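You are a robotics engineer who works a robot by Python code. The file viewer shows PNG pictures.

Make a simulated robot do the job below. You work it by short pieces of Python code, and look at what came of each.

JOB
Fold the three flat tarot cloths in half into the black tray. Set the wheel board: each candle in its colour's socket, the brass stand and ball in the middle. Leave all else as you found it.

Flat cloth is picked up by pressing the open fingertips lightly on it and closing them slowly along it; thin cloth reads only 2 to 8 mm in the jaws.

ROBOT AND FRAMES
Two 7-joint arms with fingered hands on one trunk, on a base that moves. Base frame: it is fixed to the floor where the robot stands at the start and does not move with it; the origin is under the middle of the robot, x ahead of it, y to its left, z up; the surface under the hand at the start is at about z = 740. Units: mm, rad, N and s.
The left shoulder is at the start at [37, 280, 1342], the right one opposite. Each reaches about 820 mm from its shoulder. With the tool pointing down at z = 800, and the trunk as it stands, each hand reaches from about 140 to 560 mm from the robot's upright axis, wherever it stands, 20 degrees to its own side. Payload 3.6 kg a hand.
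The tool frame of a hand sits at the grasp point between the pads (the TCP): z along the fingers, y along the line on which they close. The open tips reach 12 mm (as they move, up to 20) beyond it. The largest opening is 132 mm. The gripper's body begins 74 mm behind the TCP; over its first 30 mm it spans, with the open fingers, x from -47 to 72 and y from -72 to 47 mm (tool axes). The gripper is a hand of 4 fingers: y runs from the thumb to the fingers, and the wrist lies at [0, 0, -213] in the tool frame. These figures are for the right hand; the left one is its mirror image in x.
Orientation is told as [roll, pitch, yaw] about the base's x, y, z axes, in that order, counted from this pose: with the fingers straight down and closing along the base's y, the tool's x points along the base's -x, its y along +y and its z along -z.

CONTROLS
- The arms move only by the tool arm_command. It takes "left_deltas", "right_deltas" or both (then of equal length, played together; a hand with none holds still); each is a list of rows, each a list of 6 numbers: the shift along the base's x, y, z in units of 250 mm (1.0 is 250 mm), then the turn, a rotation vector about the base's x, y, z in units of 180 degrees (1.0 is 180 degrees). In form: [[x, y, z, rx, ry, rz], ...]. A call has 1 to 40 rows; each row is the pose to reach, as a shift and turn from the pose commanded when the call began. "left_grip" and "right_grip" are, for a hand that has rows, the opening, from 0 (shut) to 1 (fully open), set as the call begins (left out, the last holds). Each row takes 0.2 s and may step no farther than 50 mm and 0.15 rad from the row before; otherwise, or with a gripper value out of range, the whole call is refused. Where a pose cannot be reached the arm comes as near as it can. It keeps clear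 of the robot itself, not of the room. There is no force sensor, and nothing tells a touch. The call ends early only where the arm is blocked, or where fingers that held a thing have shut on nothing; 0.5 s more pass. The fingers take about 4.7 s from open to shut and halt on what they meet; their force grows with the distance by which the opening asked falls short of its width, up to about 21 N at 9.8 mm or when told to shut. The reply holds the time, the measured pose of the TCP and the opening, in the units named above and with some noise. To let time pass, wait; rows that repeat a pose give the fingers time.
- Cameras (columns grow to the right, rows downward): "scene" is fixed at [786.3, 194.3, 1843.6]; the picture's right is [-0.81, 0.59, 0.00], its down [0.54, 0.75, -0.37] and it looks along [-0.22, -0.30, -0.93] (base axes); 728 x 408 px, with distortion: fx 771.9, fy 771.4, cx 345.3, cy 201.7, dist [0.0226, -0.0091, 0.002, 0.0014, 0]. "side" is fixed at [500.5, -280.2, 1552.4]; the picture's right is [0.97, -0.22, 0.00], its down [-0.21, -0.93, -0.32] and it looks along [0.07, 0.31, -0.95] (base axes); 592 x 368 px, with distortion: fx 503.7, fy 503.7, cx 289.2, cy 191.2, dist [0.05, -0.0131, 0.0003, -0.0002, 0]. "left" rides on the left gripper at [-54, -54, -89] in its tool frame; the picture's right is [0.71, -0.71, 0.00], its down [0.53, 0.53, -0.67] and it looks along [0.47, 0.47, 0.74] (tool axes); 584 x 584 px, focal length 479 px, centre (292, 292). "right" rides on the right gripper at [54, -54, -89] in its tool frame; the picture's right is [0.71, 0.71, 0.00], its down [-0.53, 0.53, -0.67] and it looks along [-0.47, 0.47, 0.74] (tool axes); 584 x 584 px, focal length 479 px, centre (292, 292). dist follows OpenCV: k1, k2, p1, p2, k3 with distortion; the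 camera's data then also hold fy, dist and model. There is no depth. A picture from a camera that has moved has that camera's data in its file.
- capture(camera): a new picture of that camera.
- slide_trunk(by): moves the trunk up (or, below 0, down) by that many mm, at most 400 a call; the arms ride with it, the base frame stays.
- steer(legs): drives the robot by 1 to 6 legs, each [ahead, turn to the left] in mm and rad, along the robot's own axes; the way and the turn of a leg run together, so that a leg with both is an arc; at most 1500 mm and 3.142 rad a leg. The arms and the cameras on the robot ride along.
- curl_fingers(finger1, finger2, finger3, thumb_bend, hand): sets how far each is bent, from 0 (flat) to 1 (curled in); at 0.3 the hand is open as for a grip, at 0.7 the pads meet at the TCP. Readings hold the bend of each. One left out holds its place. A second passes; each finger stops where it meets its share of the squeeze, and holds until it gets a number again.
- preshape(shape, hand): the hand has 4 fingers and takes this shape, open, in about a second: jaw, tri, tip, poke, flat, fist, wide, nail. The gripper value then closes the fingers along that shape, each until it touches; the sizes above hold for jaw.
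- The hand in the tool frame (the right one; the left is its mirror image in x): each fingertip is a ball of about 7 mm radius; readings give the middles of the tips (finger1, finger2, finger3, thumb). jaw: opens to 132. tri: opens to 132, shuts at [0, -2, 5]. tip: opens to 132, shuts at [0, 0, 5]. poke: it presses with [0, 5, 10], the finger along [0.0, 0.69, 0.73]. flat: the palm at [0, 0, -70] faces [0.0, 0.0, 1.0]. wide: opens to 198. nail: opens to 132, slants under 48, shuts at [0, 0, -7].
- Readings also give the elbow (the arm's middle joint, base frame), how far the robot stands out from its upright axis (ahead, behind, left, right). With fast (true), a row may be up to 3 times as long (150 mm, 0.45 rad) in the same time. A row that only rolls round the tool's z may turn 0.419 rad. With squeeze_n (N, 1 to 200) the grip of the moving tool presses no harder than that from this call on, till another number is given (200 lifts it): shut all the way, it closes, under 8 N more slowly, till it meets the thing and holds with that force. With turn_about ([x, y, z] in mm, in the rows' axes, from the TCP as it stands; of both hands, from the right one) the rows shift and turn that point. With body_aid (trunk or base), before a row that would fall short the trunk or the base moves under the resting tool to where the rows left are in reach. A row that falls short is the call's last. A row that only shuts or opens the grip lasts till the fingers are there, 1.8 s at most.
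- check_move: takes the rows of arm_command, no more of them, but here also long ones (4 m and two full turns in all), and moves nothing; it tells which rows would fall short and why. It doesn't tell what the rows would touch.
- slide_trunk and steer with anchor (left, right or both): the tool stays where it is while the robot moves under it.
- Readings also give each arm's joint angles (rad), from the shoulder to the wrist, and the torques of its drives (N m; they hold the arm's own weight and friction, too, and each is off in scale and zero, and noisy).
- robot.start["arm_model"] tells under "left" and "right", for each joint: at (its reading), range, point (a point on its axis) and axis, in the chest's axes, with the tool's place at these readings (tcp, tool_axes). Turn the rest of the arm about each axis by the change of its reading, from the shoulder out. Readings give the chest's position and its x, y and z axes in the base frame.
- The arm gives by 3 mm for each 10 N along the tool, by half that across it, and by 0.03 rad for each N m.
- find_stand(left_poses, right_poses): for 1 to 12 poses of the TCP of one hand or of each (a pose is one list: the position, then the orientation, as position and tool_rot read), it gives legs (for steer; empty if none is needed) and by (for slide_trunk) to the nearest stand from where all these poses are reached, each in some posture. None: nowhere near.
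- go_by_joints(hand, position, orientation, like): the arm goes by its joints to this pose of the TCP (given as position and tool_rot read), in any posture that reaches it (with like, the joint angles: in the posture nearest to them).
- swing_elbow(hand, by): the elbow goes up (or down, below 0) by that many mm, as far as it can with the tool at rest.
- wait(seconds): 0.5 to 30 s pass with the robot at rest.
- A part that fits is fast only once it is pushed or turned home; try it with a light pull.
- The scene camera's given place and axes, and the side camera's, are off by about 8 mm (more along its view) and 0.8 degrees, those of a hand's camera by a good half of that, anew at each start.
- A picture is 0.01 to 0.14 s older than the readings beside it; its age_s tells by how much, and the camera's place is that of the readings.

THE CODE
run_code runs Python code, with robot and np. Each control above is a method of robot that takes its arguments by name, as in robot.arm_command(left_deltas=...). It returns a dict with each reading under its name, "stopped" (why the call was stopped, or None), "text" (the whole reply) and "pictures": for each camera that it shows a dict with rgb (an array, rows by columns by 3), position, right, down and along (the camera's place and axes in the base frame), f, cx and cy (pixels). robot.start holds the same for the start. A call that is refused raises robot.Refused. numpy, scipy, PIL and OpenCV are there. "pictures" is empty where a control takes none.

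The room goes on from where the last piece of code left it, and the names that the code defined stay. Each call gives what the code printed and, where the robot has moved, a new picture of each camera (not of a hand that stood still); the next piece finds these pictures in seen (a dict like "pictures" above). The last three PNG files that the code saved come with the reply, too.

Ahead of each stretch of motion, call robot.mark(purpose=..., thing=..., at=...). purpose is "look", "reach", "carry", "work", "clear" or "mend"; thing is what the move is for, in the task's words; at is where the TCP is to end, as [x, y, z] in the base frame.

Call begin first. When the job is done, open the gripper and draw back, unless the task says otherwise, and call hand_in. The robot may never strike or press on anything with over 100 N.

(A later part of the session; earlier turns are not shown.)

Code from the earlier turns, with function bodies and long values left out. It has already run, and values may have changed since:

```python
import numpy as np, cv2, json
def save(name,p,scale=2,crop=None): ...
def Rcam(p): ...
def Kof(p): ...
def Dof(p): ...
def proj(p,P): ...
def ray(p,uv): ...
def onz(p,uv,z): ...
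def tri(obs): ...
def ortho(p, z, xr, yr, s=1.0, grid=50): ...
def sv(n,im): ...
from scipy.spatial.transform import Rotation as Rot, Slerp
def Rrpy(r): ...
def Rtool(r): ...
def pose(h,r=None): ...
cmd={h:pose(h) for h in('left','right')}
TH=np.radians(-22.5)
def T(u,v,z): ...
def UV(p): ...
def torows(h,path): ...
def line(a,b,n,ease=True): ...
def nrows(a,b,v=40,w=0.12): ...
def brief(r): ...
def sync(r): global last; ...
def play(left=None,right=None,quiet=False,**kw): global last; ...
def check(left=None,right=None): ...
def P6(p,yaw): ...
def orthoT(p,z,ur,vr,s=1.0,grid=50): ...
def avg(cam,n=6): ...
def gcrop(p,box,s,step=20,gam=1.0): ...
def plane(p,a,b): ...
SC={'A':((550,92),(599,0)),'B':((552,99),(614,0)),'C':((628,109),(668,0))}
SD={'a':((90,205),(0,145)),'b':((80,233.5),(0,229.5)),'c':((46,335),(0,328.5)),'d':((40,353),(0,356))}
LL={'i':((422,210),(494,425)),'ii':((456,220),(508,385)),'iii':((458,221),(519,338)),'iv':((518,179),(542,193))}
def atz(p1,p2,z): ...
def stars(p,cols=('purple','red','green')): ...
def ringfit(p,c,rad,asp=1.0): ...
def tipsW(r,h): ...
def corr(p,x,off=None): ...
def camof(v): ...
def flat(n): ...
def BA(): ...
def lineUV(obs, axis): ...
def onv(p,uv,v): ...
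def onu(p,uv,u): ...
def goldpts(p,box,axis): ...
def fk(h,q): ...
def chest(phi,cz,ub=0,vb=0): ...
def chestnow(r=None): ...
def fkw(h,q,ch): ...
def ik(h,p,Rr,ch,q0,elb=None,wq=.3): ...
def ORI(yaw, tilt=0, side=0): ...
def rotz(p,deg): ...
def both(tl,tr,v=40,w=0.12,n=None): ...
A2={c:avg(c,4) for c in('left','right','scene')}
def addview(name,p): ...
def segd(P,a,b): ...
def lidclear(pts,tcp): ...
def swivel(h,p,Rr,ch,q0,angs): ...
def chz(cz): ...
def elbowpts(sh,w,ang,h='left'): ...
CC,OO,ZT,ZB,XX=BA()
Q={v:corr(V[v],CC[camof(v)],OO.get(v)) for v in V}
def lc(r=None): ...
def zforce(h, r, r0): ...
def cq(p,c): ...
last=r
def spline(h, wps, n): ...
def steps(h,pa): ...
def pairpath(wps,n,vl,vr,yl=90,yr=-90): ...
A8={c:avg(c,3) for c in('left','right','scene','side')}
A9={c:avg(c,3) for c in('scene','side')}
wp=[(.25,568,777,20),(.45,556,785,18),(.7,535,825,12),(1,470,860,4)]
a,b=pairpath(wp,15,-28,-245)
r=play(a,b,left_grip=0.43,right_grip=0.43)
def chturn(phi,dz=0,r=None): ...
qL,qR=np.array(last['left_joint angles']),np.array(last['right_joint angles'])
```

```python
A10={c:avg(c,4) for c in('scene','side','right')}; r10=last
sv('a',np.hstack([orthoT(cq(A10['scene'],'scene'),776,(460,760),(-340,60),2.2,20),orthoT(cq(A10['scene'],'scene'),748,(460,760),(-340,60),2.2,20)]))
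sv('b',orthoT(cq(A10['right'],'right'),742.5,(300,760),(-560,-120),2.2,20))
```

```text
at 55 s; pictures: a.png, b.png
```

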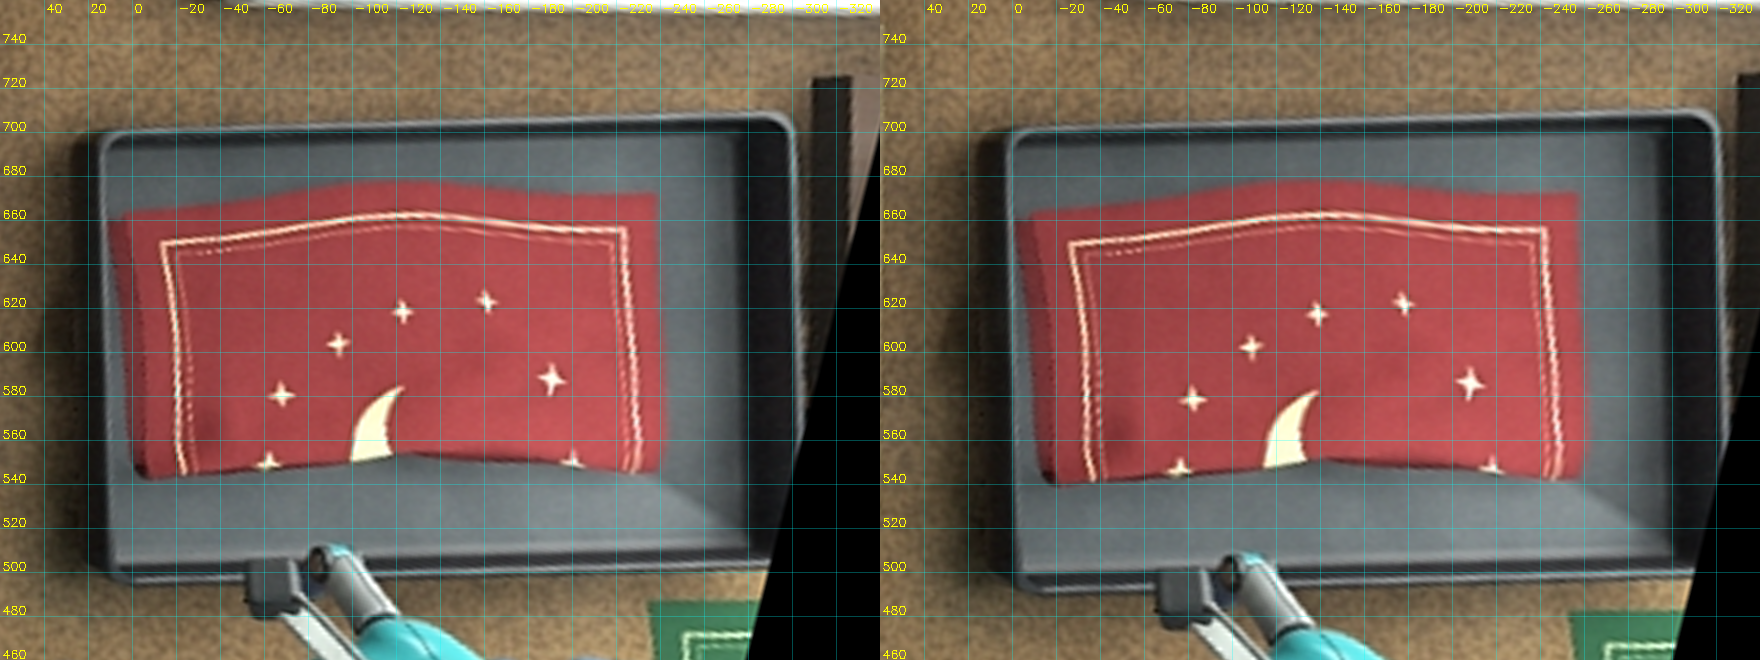

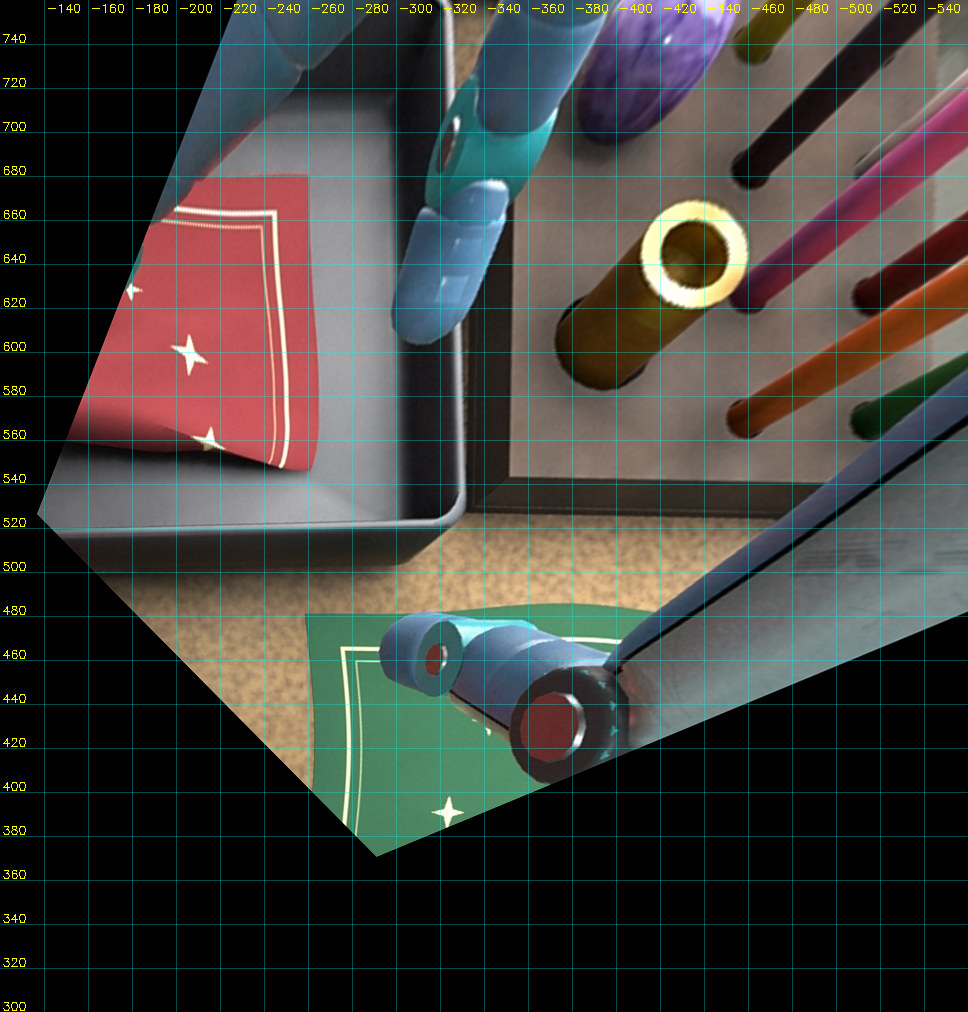

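```python
sv('a',gcrop(A10['scene'],(530,0,728,340),3.5,20))
sv('b',gcrop(A10['side'],(0,100,140,368),4.5,20))
sv('c',gcrop(A2['left'],(0,0,290,584),2.4,20,gam=.7))
```

```text
at 55 s; pictures: a.png, b.png, c.png
```

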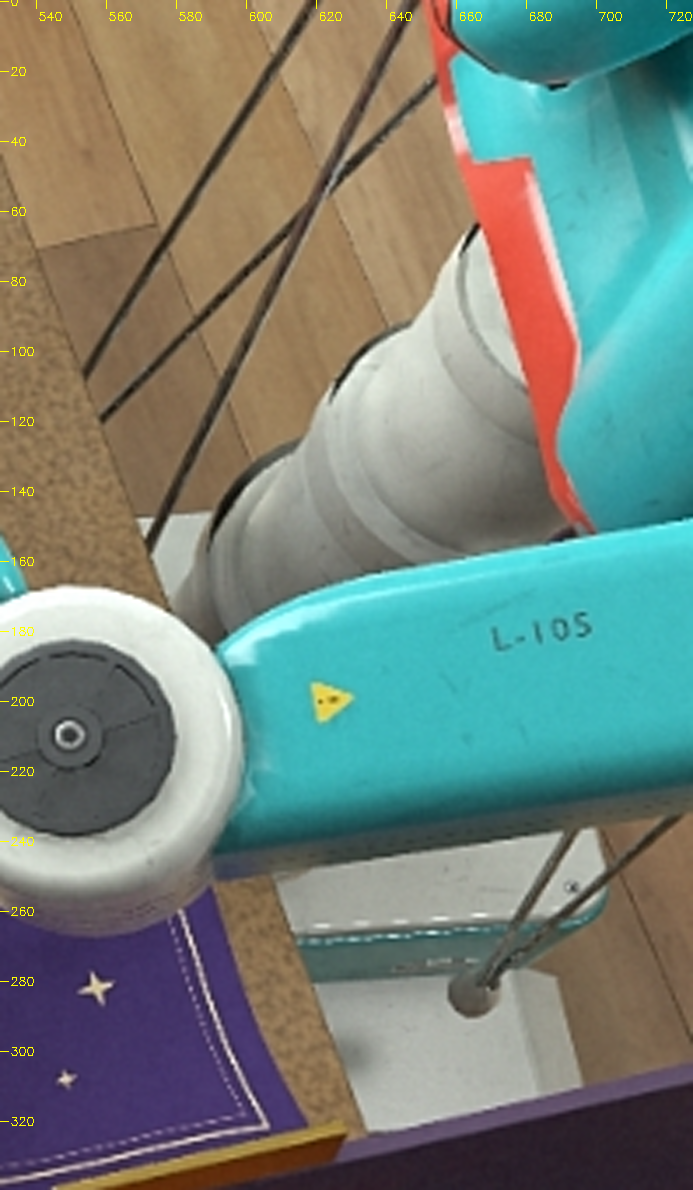

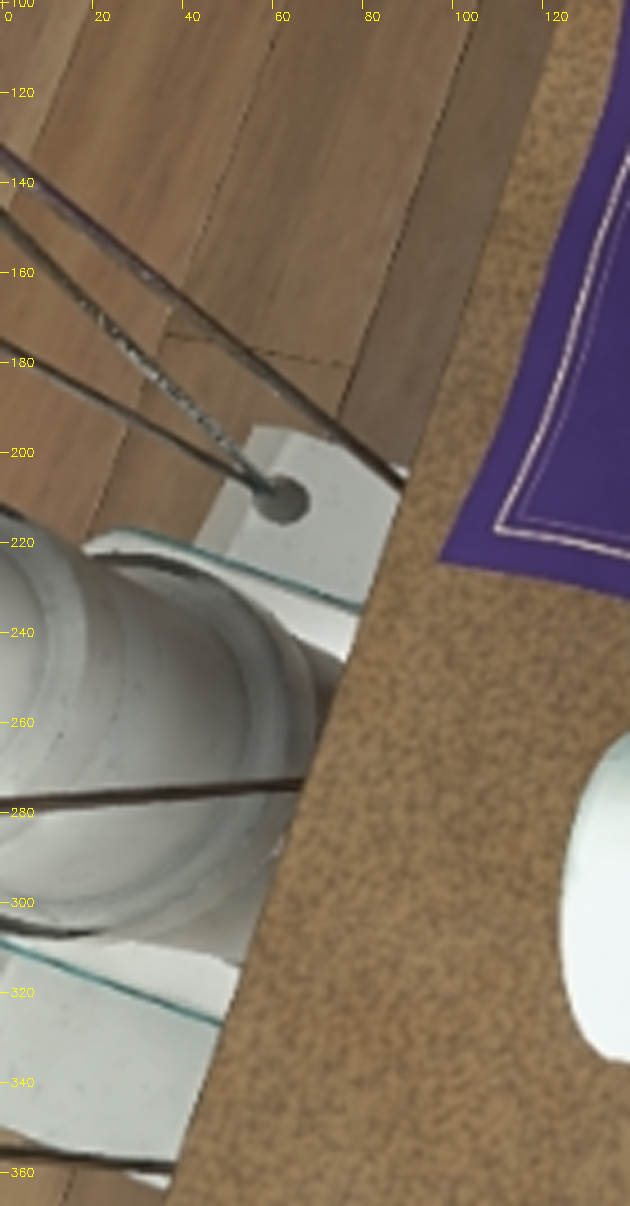

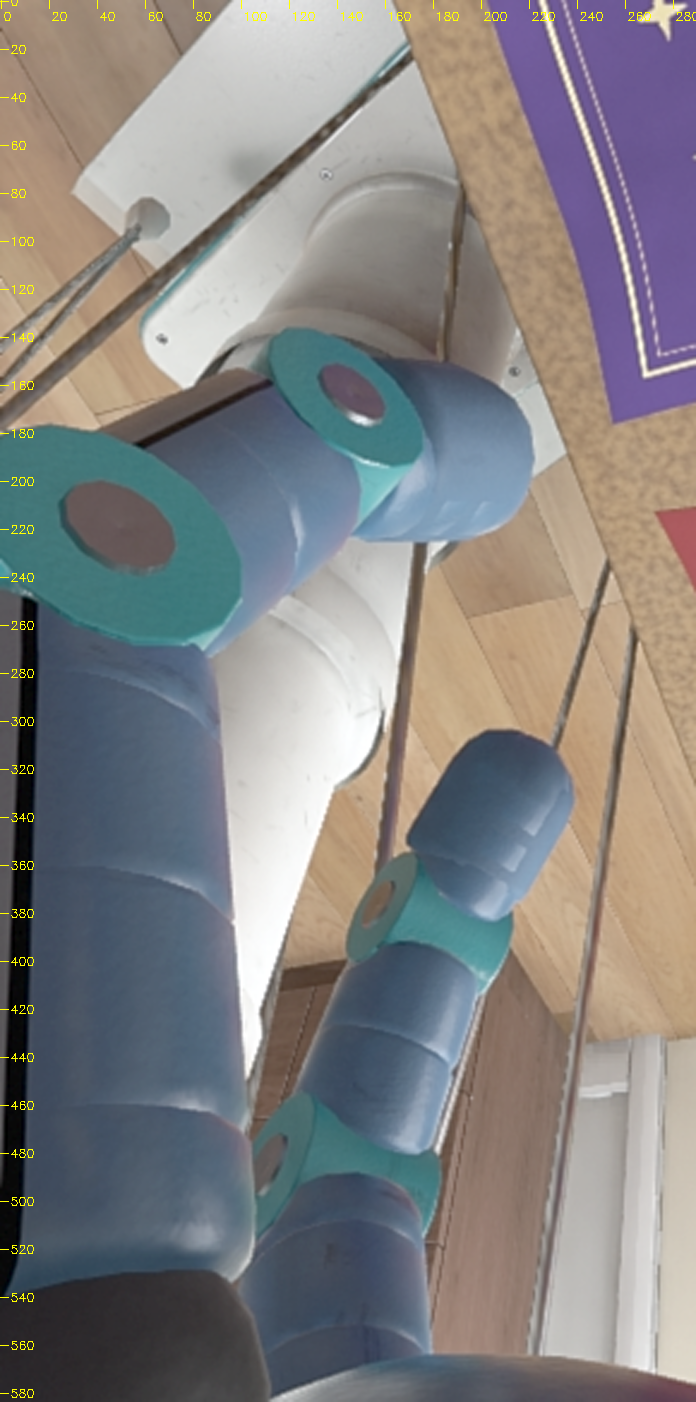

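```python
def lineby(pls,zs=(150,400,720,740,1000,1150)):
    out=[]
    for z in zs:
        A=np.array([p[0][:2] for p in pls]); b=np.array([p[1]-p[0][2]*z for p in pls]); out.append(np.linalg.lstsq(A,b,rcond=None)[0].round())
    return np.array(out)
print('FL',lineby([plane(Q['side'],*SD['a']),plane(Q['left0'],*LL['i']),plane(Q['left2'],(172,22),(0,177))]).tolist())
print('FLx',lineby([plane(Q['side'],*SD['b']),plane(Q['scene'],*SC['C']),plane(Q['left2'],(192,80),(160,360))]).tolist())
print('FR',lineby([plane(Q['side'],*SD['c']),plane(Q['scene'],*SC['A']),plane(Q['left2'],(263,262),(223,560))]).tolist())
# present stays, robot axes
c,R=chestnow(); hd=last['robot x, y, heading'][2]; b0=np.array([10.5,23.5])
L=lineby([plane(cq(A10['side'],'side'),(67,273.5),(0,278)),plane(cq(A10['scene'],'scene'),(572,155),(644,5))]); print('FLx now',((L-b0)@Rot.from_euler('z',hd).as_matrix()[:2,:2]).round().tolist())
```

```text
FL [[193.0, 100.0], [170.0, 114.0], [139.0, 132.0], [137.0, 133.0], [112.0, 148.0], [98.0, 156.0]]
FLx [[196.0, 129.0], [176.0, 77.0], [150.0, 11.0], [149.0, 7.0], [128.0, -47.0], [116.0, -78.0]]
FR [[129.0, -160.0], [124.0, -154.0], [118.0, -146.0], [117.0, -146.0], [112.0, -139.0], [109.0, -135.0]]
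FLx now [[196.0, 133.0], [173.0, 71.0], [144.0, -7.0], [142.0, -12.0], [118.0, -75.0], [104.0, -112.0]]
at 55 s; pictures: none, as the robot has not moved
```

```python
GL=np.array([351.5,-273.]); GR=np.array([346.5,-489.])
robot.mark(purpose="reach",thing="green tarot cloth",at=list(T(*GR,753)))
r=robot.steer(legs=[[-15,float(np.radians(-24.3))]]); sync(r); brief(r)
r=robot.slide_trunk(by=-40); sync(r); brief(r)
a,b=both((T(*GL,772),ORI(88.7)),(T(*GR,772),ORI(-91.3)),v=22,w=.08)
t=check(a,b); print(len(a),t)
if t.startswith('every'):
    r=play(a,b); lc(); print(r['right_joint angles'])
```

```text
t 57.2 stopped None base [18.9, 48.4, -0.991] chest [20.1, 43.0, 1167.2]
  left [297.3, -332.1, 859.6] uv [ 401.76 -193.05  859.6 ] [-0.073, -0.005, 0.754] w 56.2 elb [442.9, -78.0, 1079.0]
  right [138.6, -479.7, 858.6] uv [ 311.62 -390.15  858.6 ] [0.066, 0.0, -2.388] w 56.9 elb [-154.0, -416.8, 1032.9]
t 58.4 stopped None base [18.9, 48.4, -0.989] chest [21.8, 40.4, 1127.0]
  left [297.1, -332.2, 820.4] uv [ 401.61 -193.22  820.4 ] [-0.071, -0.005, 0.756] w 56.2 elb [450.1, -83.8, 1059.2]
  right [138.8, -480.1, 818.9] uv [ 311.96 -390.44  818.9 ] [0.066, 0.0, -2.388] w 56.9 elb [-146.0, -405.0, 968.0]
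6 every row is in reach
left fingertips at the last pose, as now bent (base frame): [[259.0, -299.0, 780.0], [189.0, -373.0, 765.0], [184.0, -469.0, 775.0], [253.0, -401.0, 767.0]]
right fingertips at the last pose, as now bent (base frame): [[171.0, -496.0, 782.0], [165.0, -598.0, 767.0], [94.0, -672.0, 781.0], [101.0, -570.0, 767.0]]
t 60.1 stopped None base [19.0, 48.4, -0.991] chest [21.8, 40.4, 1127.0]
  left [220.1, -386.7, 771.7] uv [ 351.33 -273.04  771.7 ] [-0.003, -0.005, 1.154] w 56.2 elb [337.0, -127.9, 1039.0]
  right [132.6, -584.2, 771.9] uv [ 346.07 -488.99  771.9 ] [0.0, 0.002, -1.986] w 56.9 elb [-103.1, -415.1, 1005.9]
  lid clear 75 elbow uv [ 360.   11. 1039.] swivel 14 q [1.337, -0.042, -1.248, 0.833, -1.909, 1.426, 1.681]
[1.044, 0.48, -0.735, 0.902, 0.97, -1.56, -0.124]
at 60 s; pictures: scene, right, left, side
```

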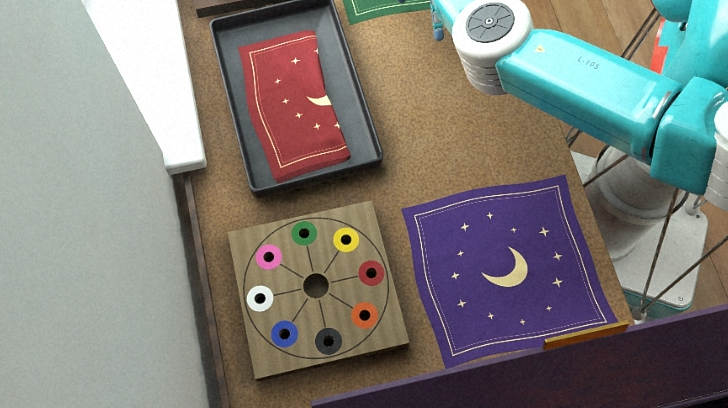

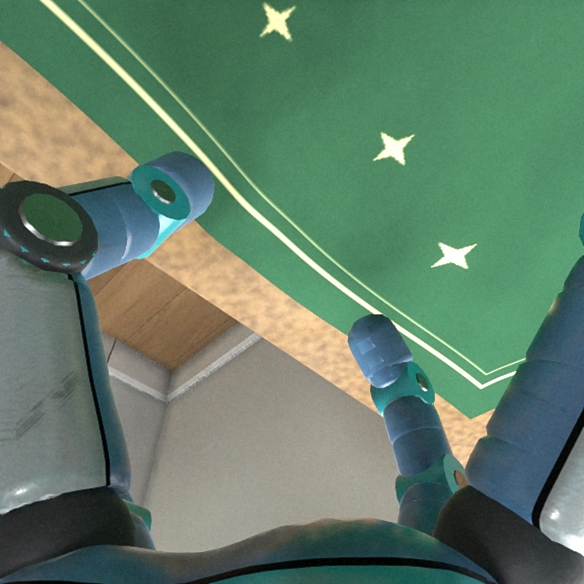

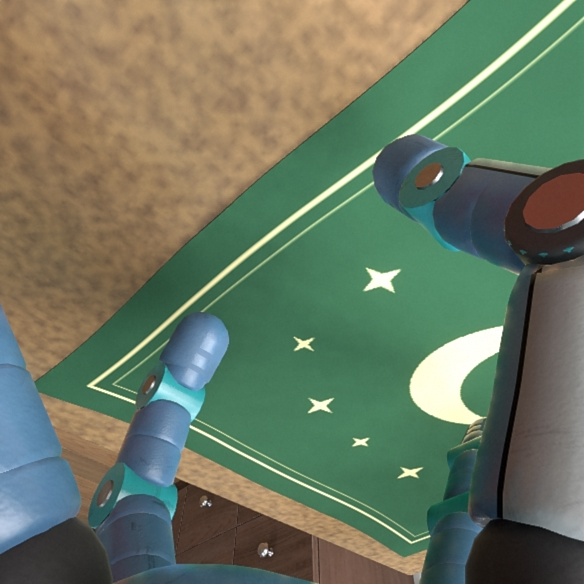

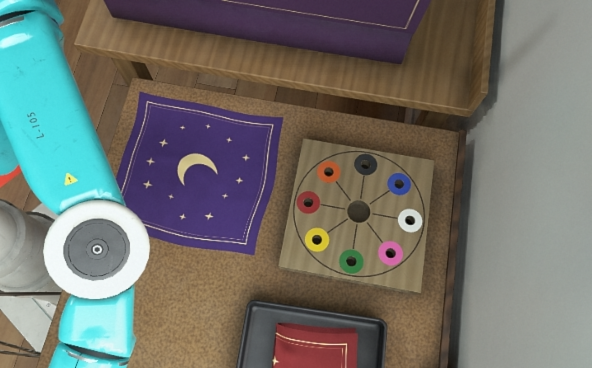

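```python
A11={c:avg(c,2) for c in('left','right')}; r11=last
sv('a',np.hstack([orthoT(cq(A11['left'],'left'),ZT,(200,500),(-400,-200),2.5,20),orthoT(cq(A11['right'],'right'),ZT,(200,500),(-580,-380),2.5,20)]))
print('left cam near corners',UV(onz(cq(A11['left'],'left'),[(36,382),(403,556)],ZT)),'right cam far corner',UV(onz(cq(A11['right'],'right'),[(472,418)],ZT)))
```

```text
left cam near corners [[ 226.73 -251.81  742.62]
 [ 213.84 -499.99  742.62]] right cam far corner [[ 476.21 -508.28  742.62]]
at 60 s; pictures: a.png
```

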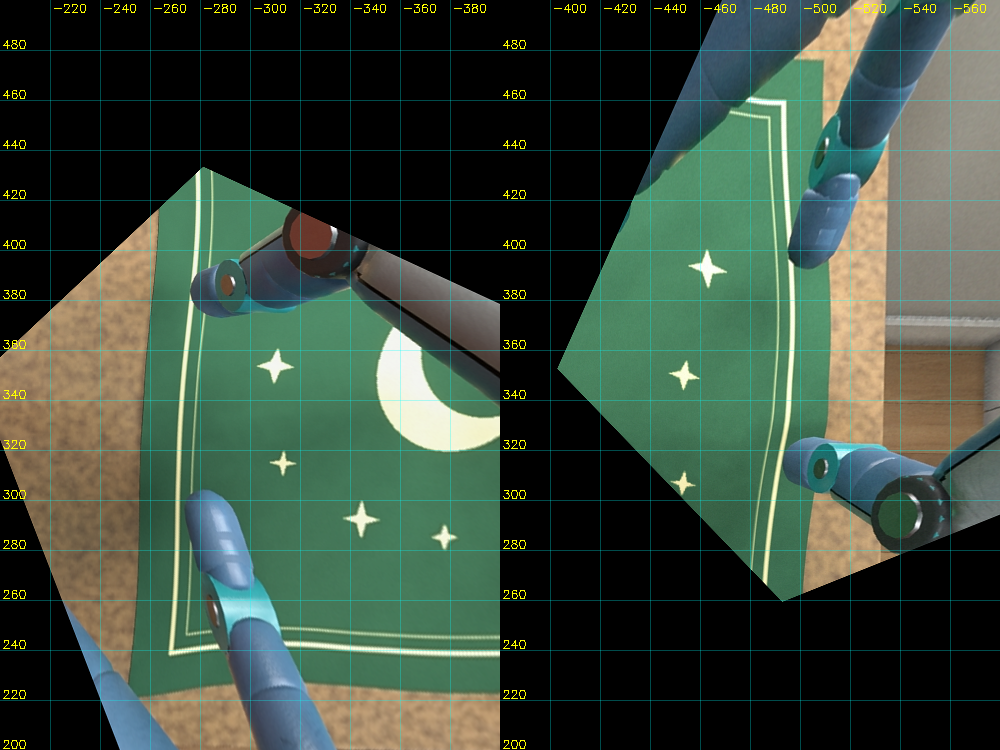

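```python
GL=np.array([351.5,-276.]); GR=np.array([346,-493.])
a,b=both((T(*GL,752),ORI(88.7)),(T(*GR,752.5),ORI(-91.3)),n=4)
r=play(a,b)
for h in('left','right'): print(h,zforce(h,r,r11),r[h+'_fingertips'])
```

```text
t 61.2 stopped None base [19.0, 48.4, -0.991] chest [21.5, 41.9, 1127.3]
  left [219.2, -388.6, 754.2] uv [ 351.23 -275.14  754.2 ] [-0.003, -0.003, 1.15] w 56.6 elb [323.9, -128.1, 1032.0]
  right [131.0, -587.1, 755.5] uv [ 345.7  -492.28  755.5 ] [0.003, 0.0, -1.988] w 57.3 elb [-97.9, -411.2, 1003.0]
left [1.51 2.41 8.29] [[-96.1, -0.4, -9.5], [-0.8, 34.9, 5.8], [90.1, -0.2, -3.7], [0.5, -34.4, 5.4]]
right [-1.29 -0.27  6.93] [[96.2, -0.3, -10.7], [-0.3, 34.6, 4.6], [-96.2, 0.0, -8.9], [-0.2, -34.9, 4.9]]
at 61 s; pictures: scene, right, left, side
```

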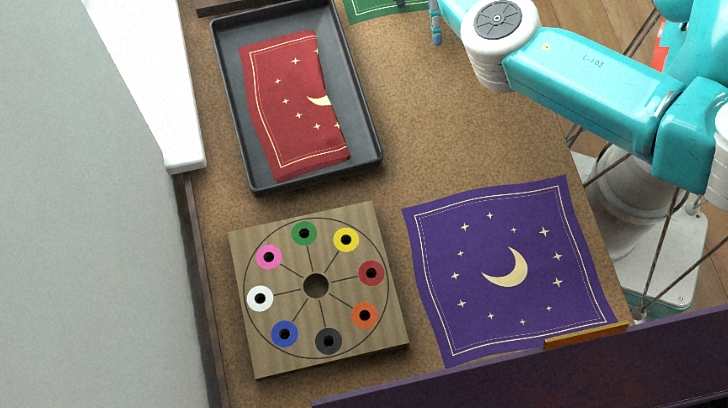

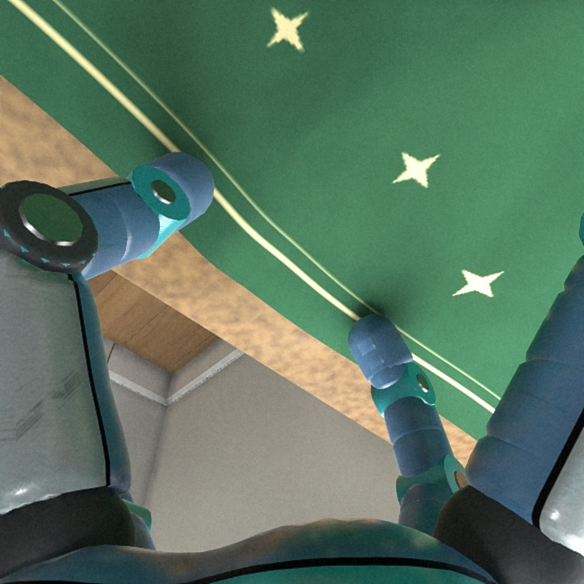

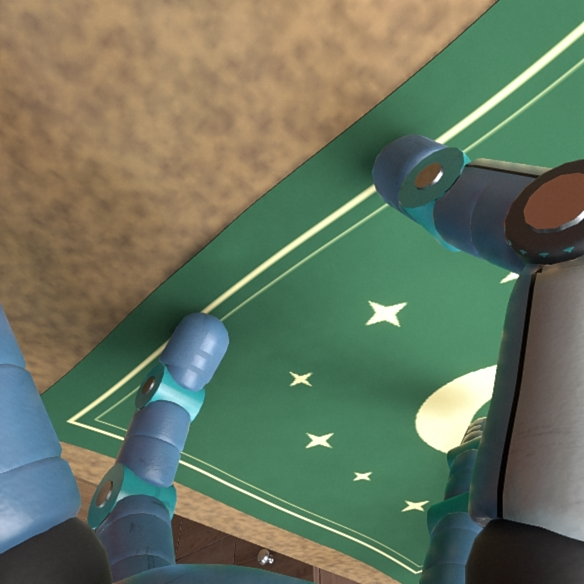

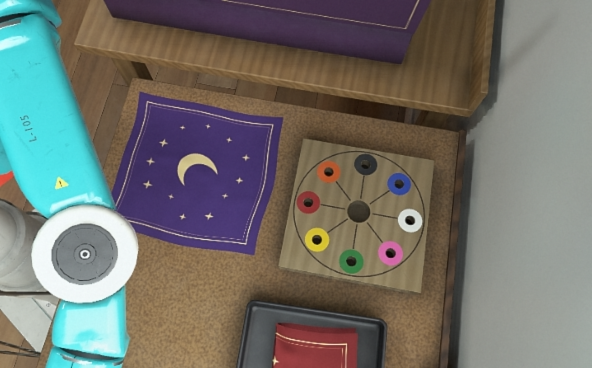

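```python
robot.mark(purpose="work",thing="green tarot cloth",at=list(T(*GR,753)))
l4=(T(351.5,-275.5,752.3),ORI(88.7)); r4p=(T(346,-492.5,753.3),ORI(-91.3))
a=[l4]*12; b=[r4p]*12
r=play(a,b,left_grip=0.0,right_grip=0.0)
for h in('left','right'): print(h,r[h+'_fingertips'])
```

```text
!! left off by 1.4 stopped in row 1 (left hand): the held thing left the tool; the commanded pose is now the measured one
!! right off by 1.3 stopped in row 1 (left hand): the held thing left the tool; the commanded pose is now the measured one
t 62.7 stopped stopped in row 1 (left hand): the held thing left the tool; the commanded pose is now the measured one base [19.0, 48.4, -0.991] chest [21.8, 40.4, 1127.0]
  left [219.1, -389.4, 751.0] uv [ 351.44 -275.91  751.  ] [-0.003, -0.005, 1.152] w 15.2 elb [324.1, -127.9, 1031.1]
  right [130.3, -587.4, 752.4] uv [ 345.17 -492.82  752.4 ] [0.0, 0.002, -1.988] w 32.0 elb [-97.9, -411.1, 1000.9]
left [[-93.0, 0.1, -6.1], [0.1, 9.8, 1.1], [92.7, 0.2, -6.2], [-0.6, -13.1, 2.1]]
right [[92.2, 0.0, -6.8], [0.7, 7.4, -4.8], [-91.8, -0.3, -5.5], [-0.1, -5.0, -3.1]]
at 63 s; pictures: scene, right, left, side
```

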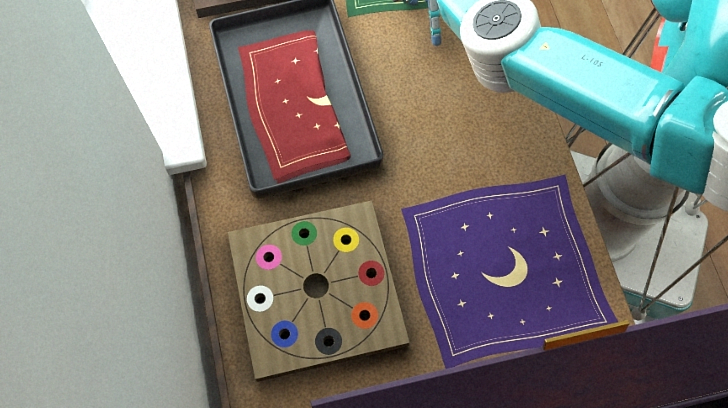

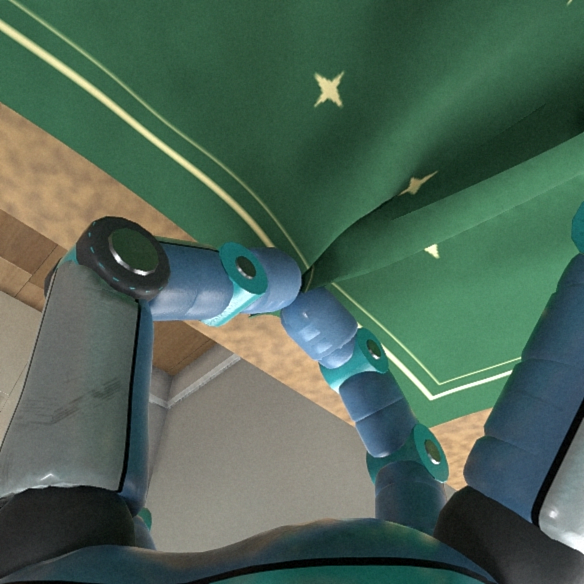

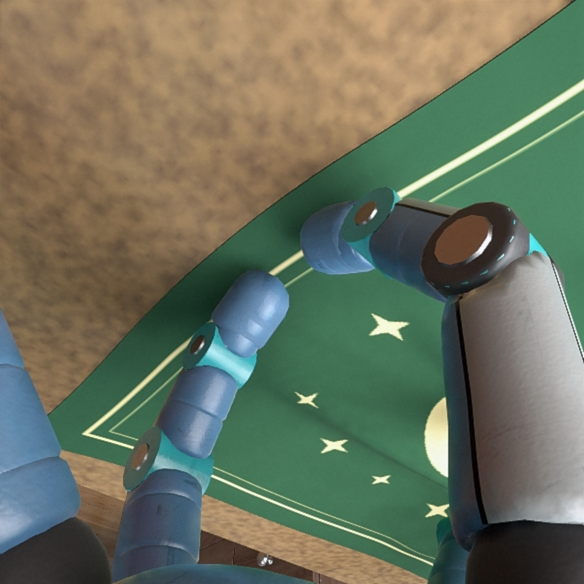

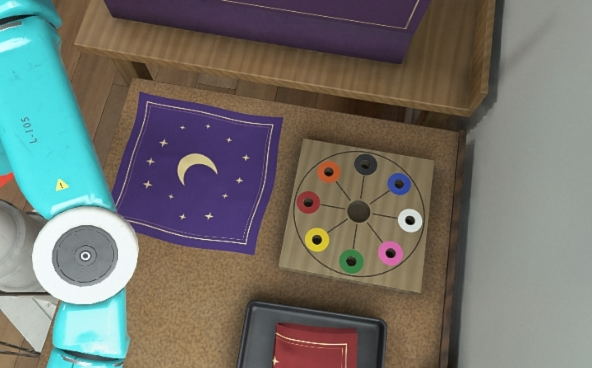

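```python
sync(last)
A12={c:avg(c,2) for c in('left','right','scene')}
sv('a',np.hstack([orthoT(cq(A12['left'],'left'),ZT,(200,500),(-400,-200),2.5,20),orthoT(cq(A12['right'],'right'),ZT,(200,500),(-580,-380),2.5,20)]))
sv('b',gcrop(A12['right'],(0,0,584,584),1.5,0,gam=.8))
print(UV(onz(cq(A12['scene'],'scene'),[(346.5,16)],ZT)))
```

```text
[[ 482.26 -275.01  742.62]]
at 64 s; pictures: a.png, b.png
```

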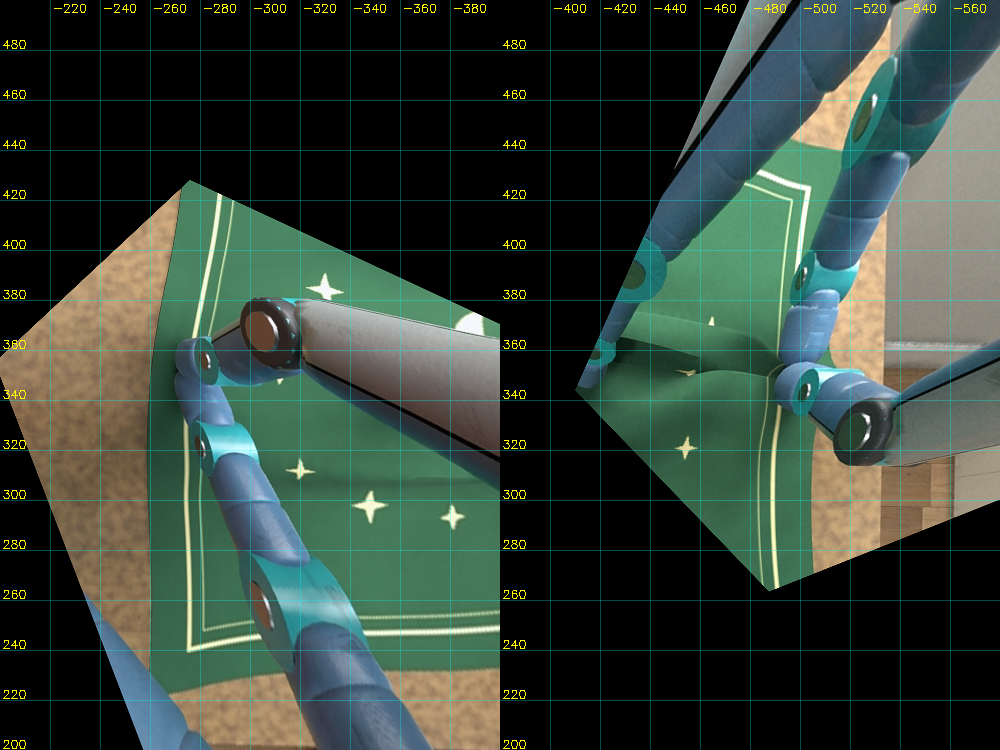

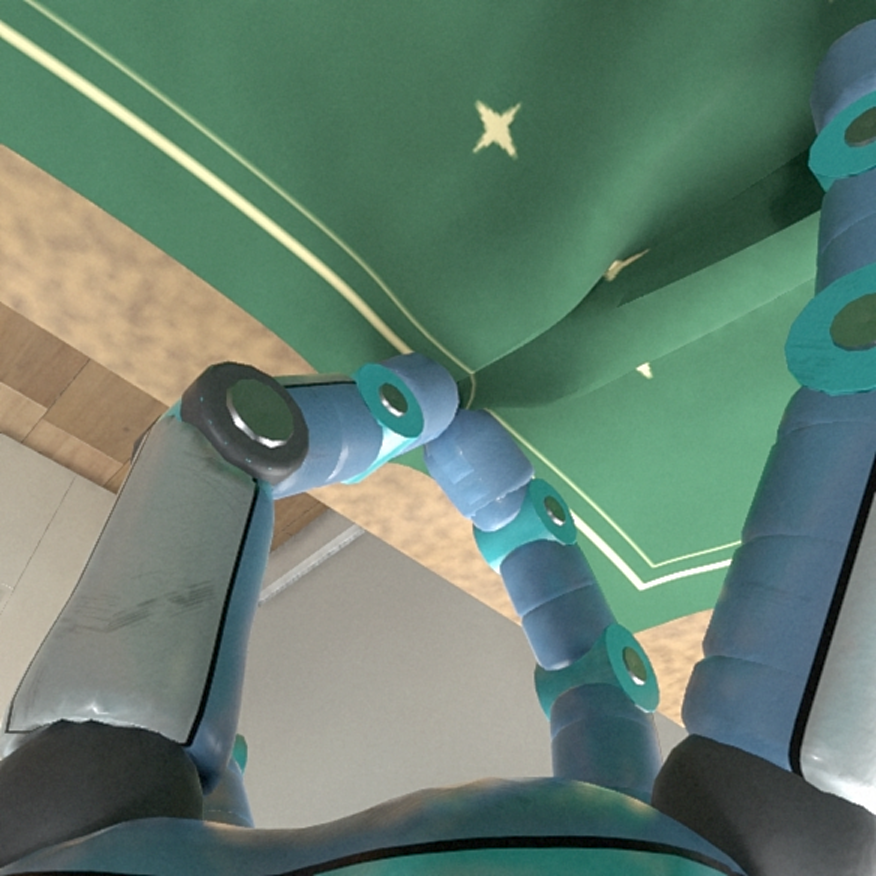

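```python
robot.mark(purpose="mend",thing="green tarot cloth",at=list(T(351,-280,768)))
l1=(T(351,-280,770),ORI(88.7)); r1p=(T(346,-491,782),ORI(-91.3))
a,b=both(l1,r1p,n=5); a+=[l1]*5; b+=[r1p]*5
r=play(a,b,left_grip=0.43)
for h in('left','right'): print(h,r[h+'_fingertips'])
```

```text
t 66.0 stopped None base [19.0, 48.4, -0.991] chest [21.9, 40.5, 1127.1]
  left [217.2, -392.9, 770.6] uv [ 351.02 -279.87  770.6 ] [-0.002, 0.004, 1.152] w 56.6 elb [329.1, -130.0, 1040.1]
  right [132.1, -585.8, 782.3] uv [ 346.22 -490.66  782.3 ] [-0.001, 0.002, -1.988] w 9.0 elb [-104.0, -417.1, 1010.0]
left [[-95.6, -0.3, -9.2], [0.0, 35.1, 4.9], [93.9, -0.8, -8.0], [0.2, -35.1, 4.7]]
right [[74.9, 0.6, 4.8], [-0.3, 6.0, 0.1], [-75.5, -0.2, 4.0], [0.3, -3.3, 4.1]]
at 66 s; pictures: scene, right, left, side
```

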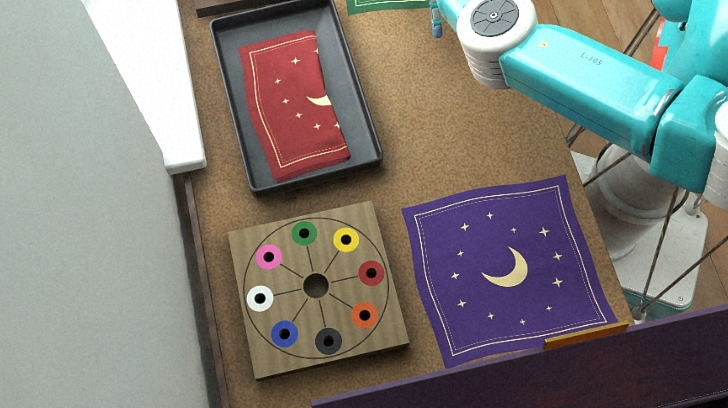

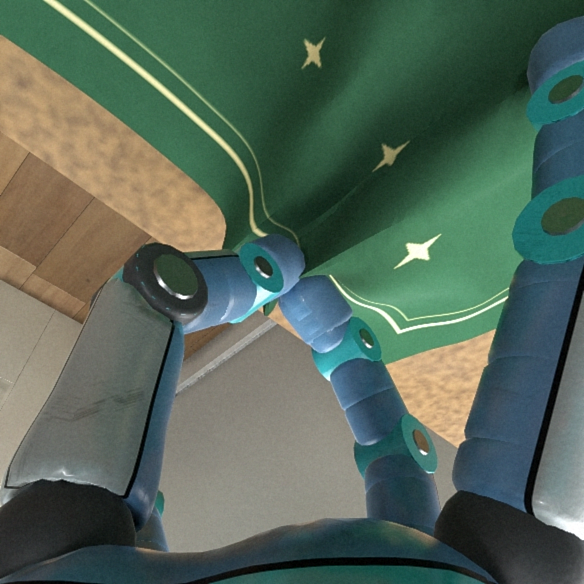

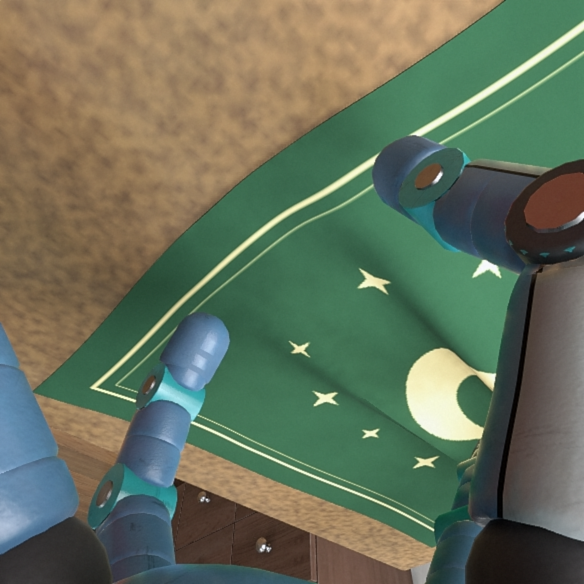

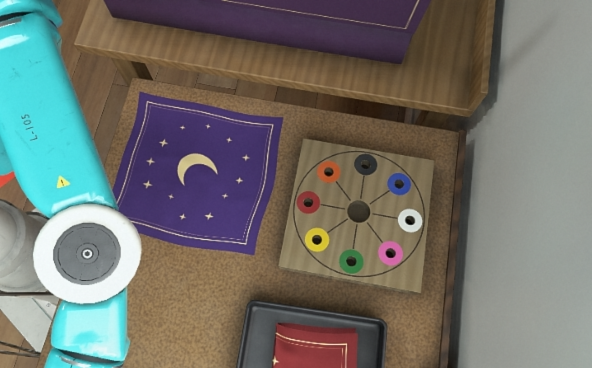

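```python
q=cq(seen['left'],'left'); print(UV(onz(q,[(36,390),(222,192),(373,281)],ZT)))
l2=(T(351,-279,752),ORI(88.7))
r=play(line(cmd['left'],l2,4),quiet=True)
robot.mark(purpose="work",thing="green tarot cloth",at=list(T(351,-279,749)))
l3=(T(351,-279,748.5),ORI(88.7))
r=play(line(l2,l3,8,False),left_grip=0.1); print(r['left_fingertips'])
if r['stopped']: sync(r)
```

```text
[[ 222.86 -260.71  742.62]
 [ 344.53 -260.13  742.62]
 [ 351.76 -315.04  742.62]]
t 69.8 stopped None base [19.0, 48.4, -0.991] chest [21.7, 40.9, 1127.2]
  left [217.0, -392.4, 752.3] uv [ 350.65 -279.49  752.3 ] [-0.002, 0.006, 1.15] w 6.6 elb [319.9, -129.1, 1033.1]
  right [132.0, -585.5, 782.5] uv [ 346.01 -490.42  782.5 ] [0.0, 0.0, -1.988] w 9.0 elb [-104.0, -417.1, 1010.0]
[[-90.5, 0.0, -5.1], [-0.2, 6.9, 3.1], [90.1, 0.1, -4.6], [0.1, -4.5, 2.2]]
at 70 s; pictures: scene, left, side
```

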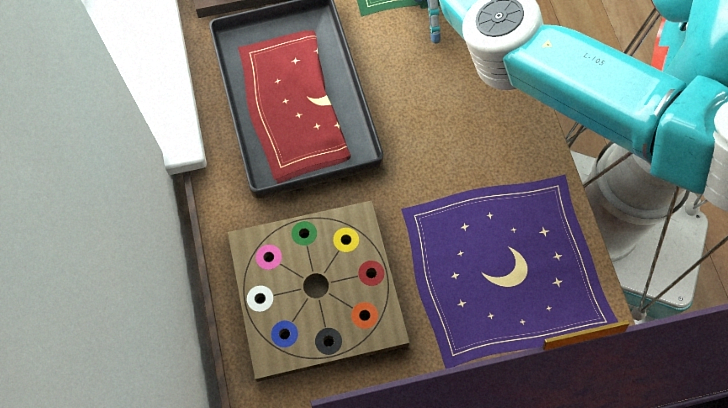

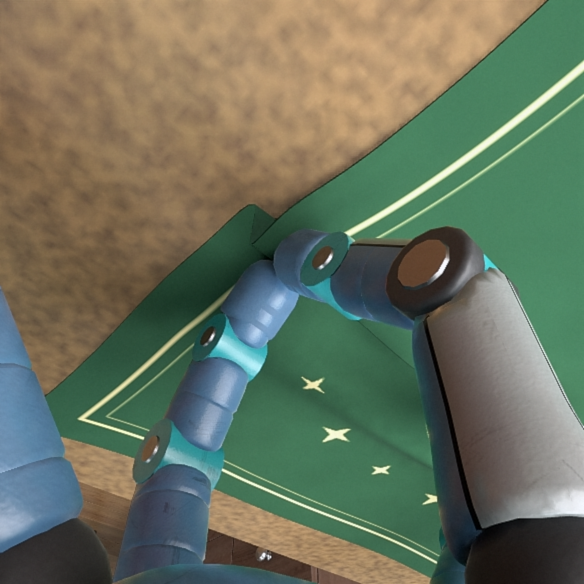

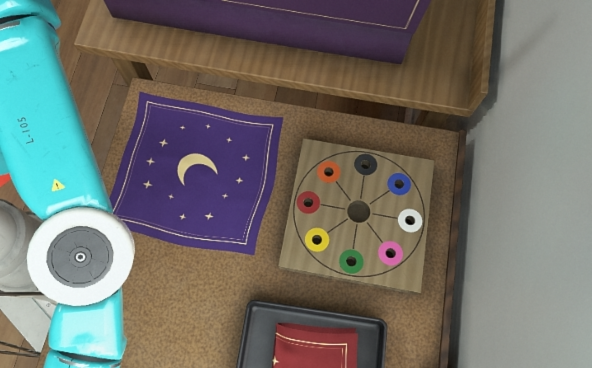

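```python
l3=(T(351,-279,750),ORI(88.7)); l4=(T(351,-279,782),ORI(88.7))
pa=line(cmd['left'],l3,3)+line(l3,l4,5)
r=play(pa,left_grip=0.0); print(r['left_fingertips'])
if r['stopped']: sync(r)
```

```text
!! left off by 0.3 stopped in row 8 (left hand): the held thing left the tool; the commanded pose is now the measured one
t 71.9 stopped stopped in row 8 (left hand): the held thing left the tool; the commanded pose is now the measured one base [19.0, 48.4, -0.991] chest [21.9, 40.3, 1127.3]
  left [217.3, -392.0, 782.2] uv [ 350.77 -279.    782.2 ] [-0.002, 0.004, 1.152] w 0.0 elb [336.0, -131.1, 1046.1]
  right [132.1, -585.9, 782.3] uv [ 346.26 -490.75  782.3 ] [0.0, 0.002, -1.988] w 9.0 elb [-104.0, -417.1, 1010.0]
[[-96.7, 0.0, -10.1], [0.7, 2.7, 8.5], [95.0, 0.2, -9.4], [-0.1, -4.2, 4.7]]
at 72 s; pictures: scene, left, side
```

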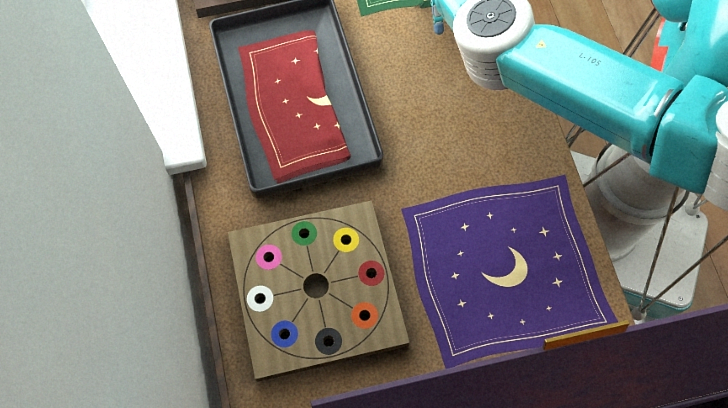

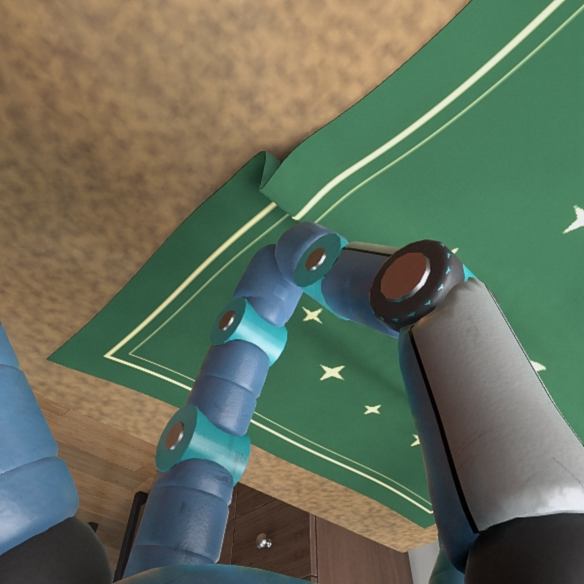

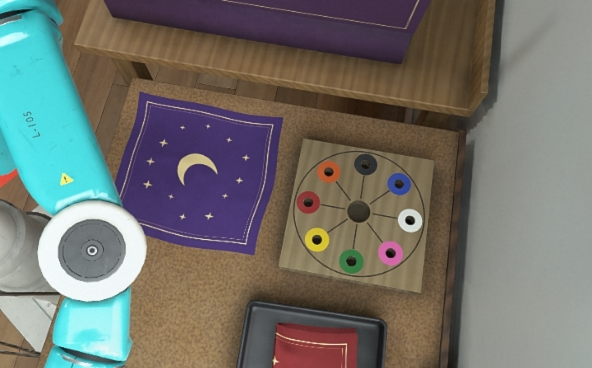

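```python
robot.mark(purpose="mend",thing="green tarot cloth",at=list(T(346,-484,825)))
l1=(T(351,-277,795),ORI(88.7)); r1p=(T(349,-486,825),ORI(-91.3))
a,b=both(l1,r1p,n=7); a+=[l1]*3; b+=[r1p]*3
r=play(a,b,left_grip=0.43)
A13={c:avg(c,2) for c in('left','right')}
sv('a',gcrop(A13['left'],(100,60,460,420),3,20,gam=.8))
```

```text
t 74.2 stopped None base [19.0, 48.4, -0.991] chest [21.9, 40.3, 1127.3]
  left [217.8, -390.1, 795.0] uv [ 350.51 -277.06  795.  ] [-0.002, 0.004, 1.152] w 58.1 elb [343.0, -131.1, 1051.1]
  right [137.1, -582.3, 825.1] uv [ 349.5  -485.51  825.1 ] [0.0, 0.002, -1.988] w 9.0 elb [-106.0, -423.9, 1025.0]
at 74 s; pictures: scene, right, left, side, a.png
```

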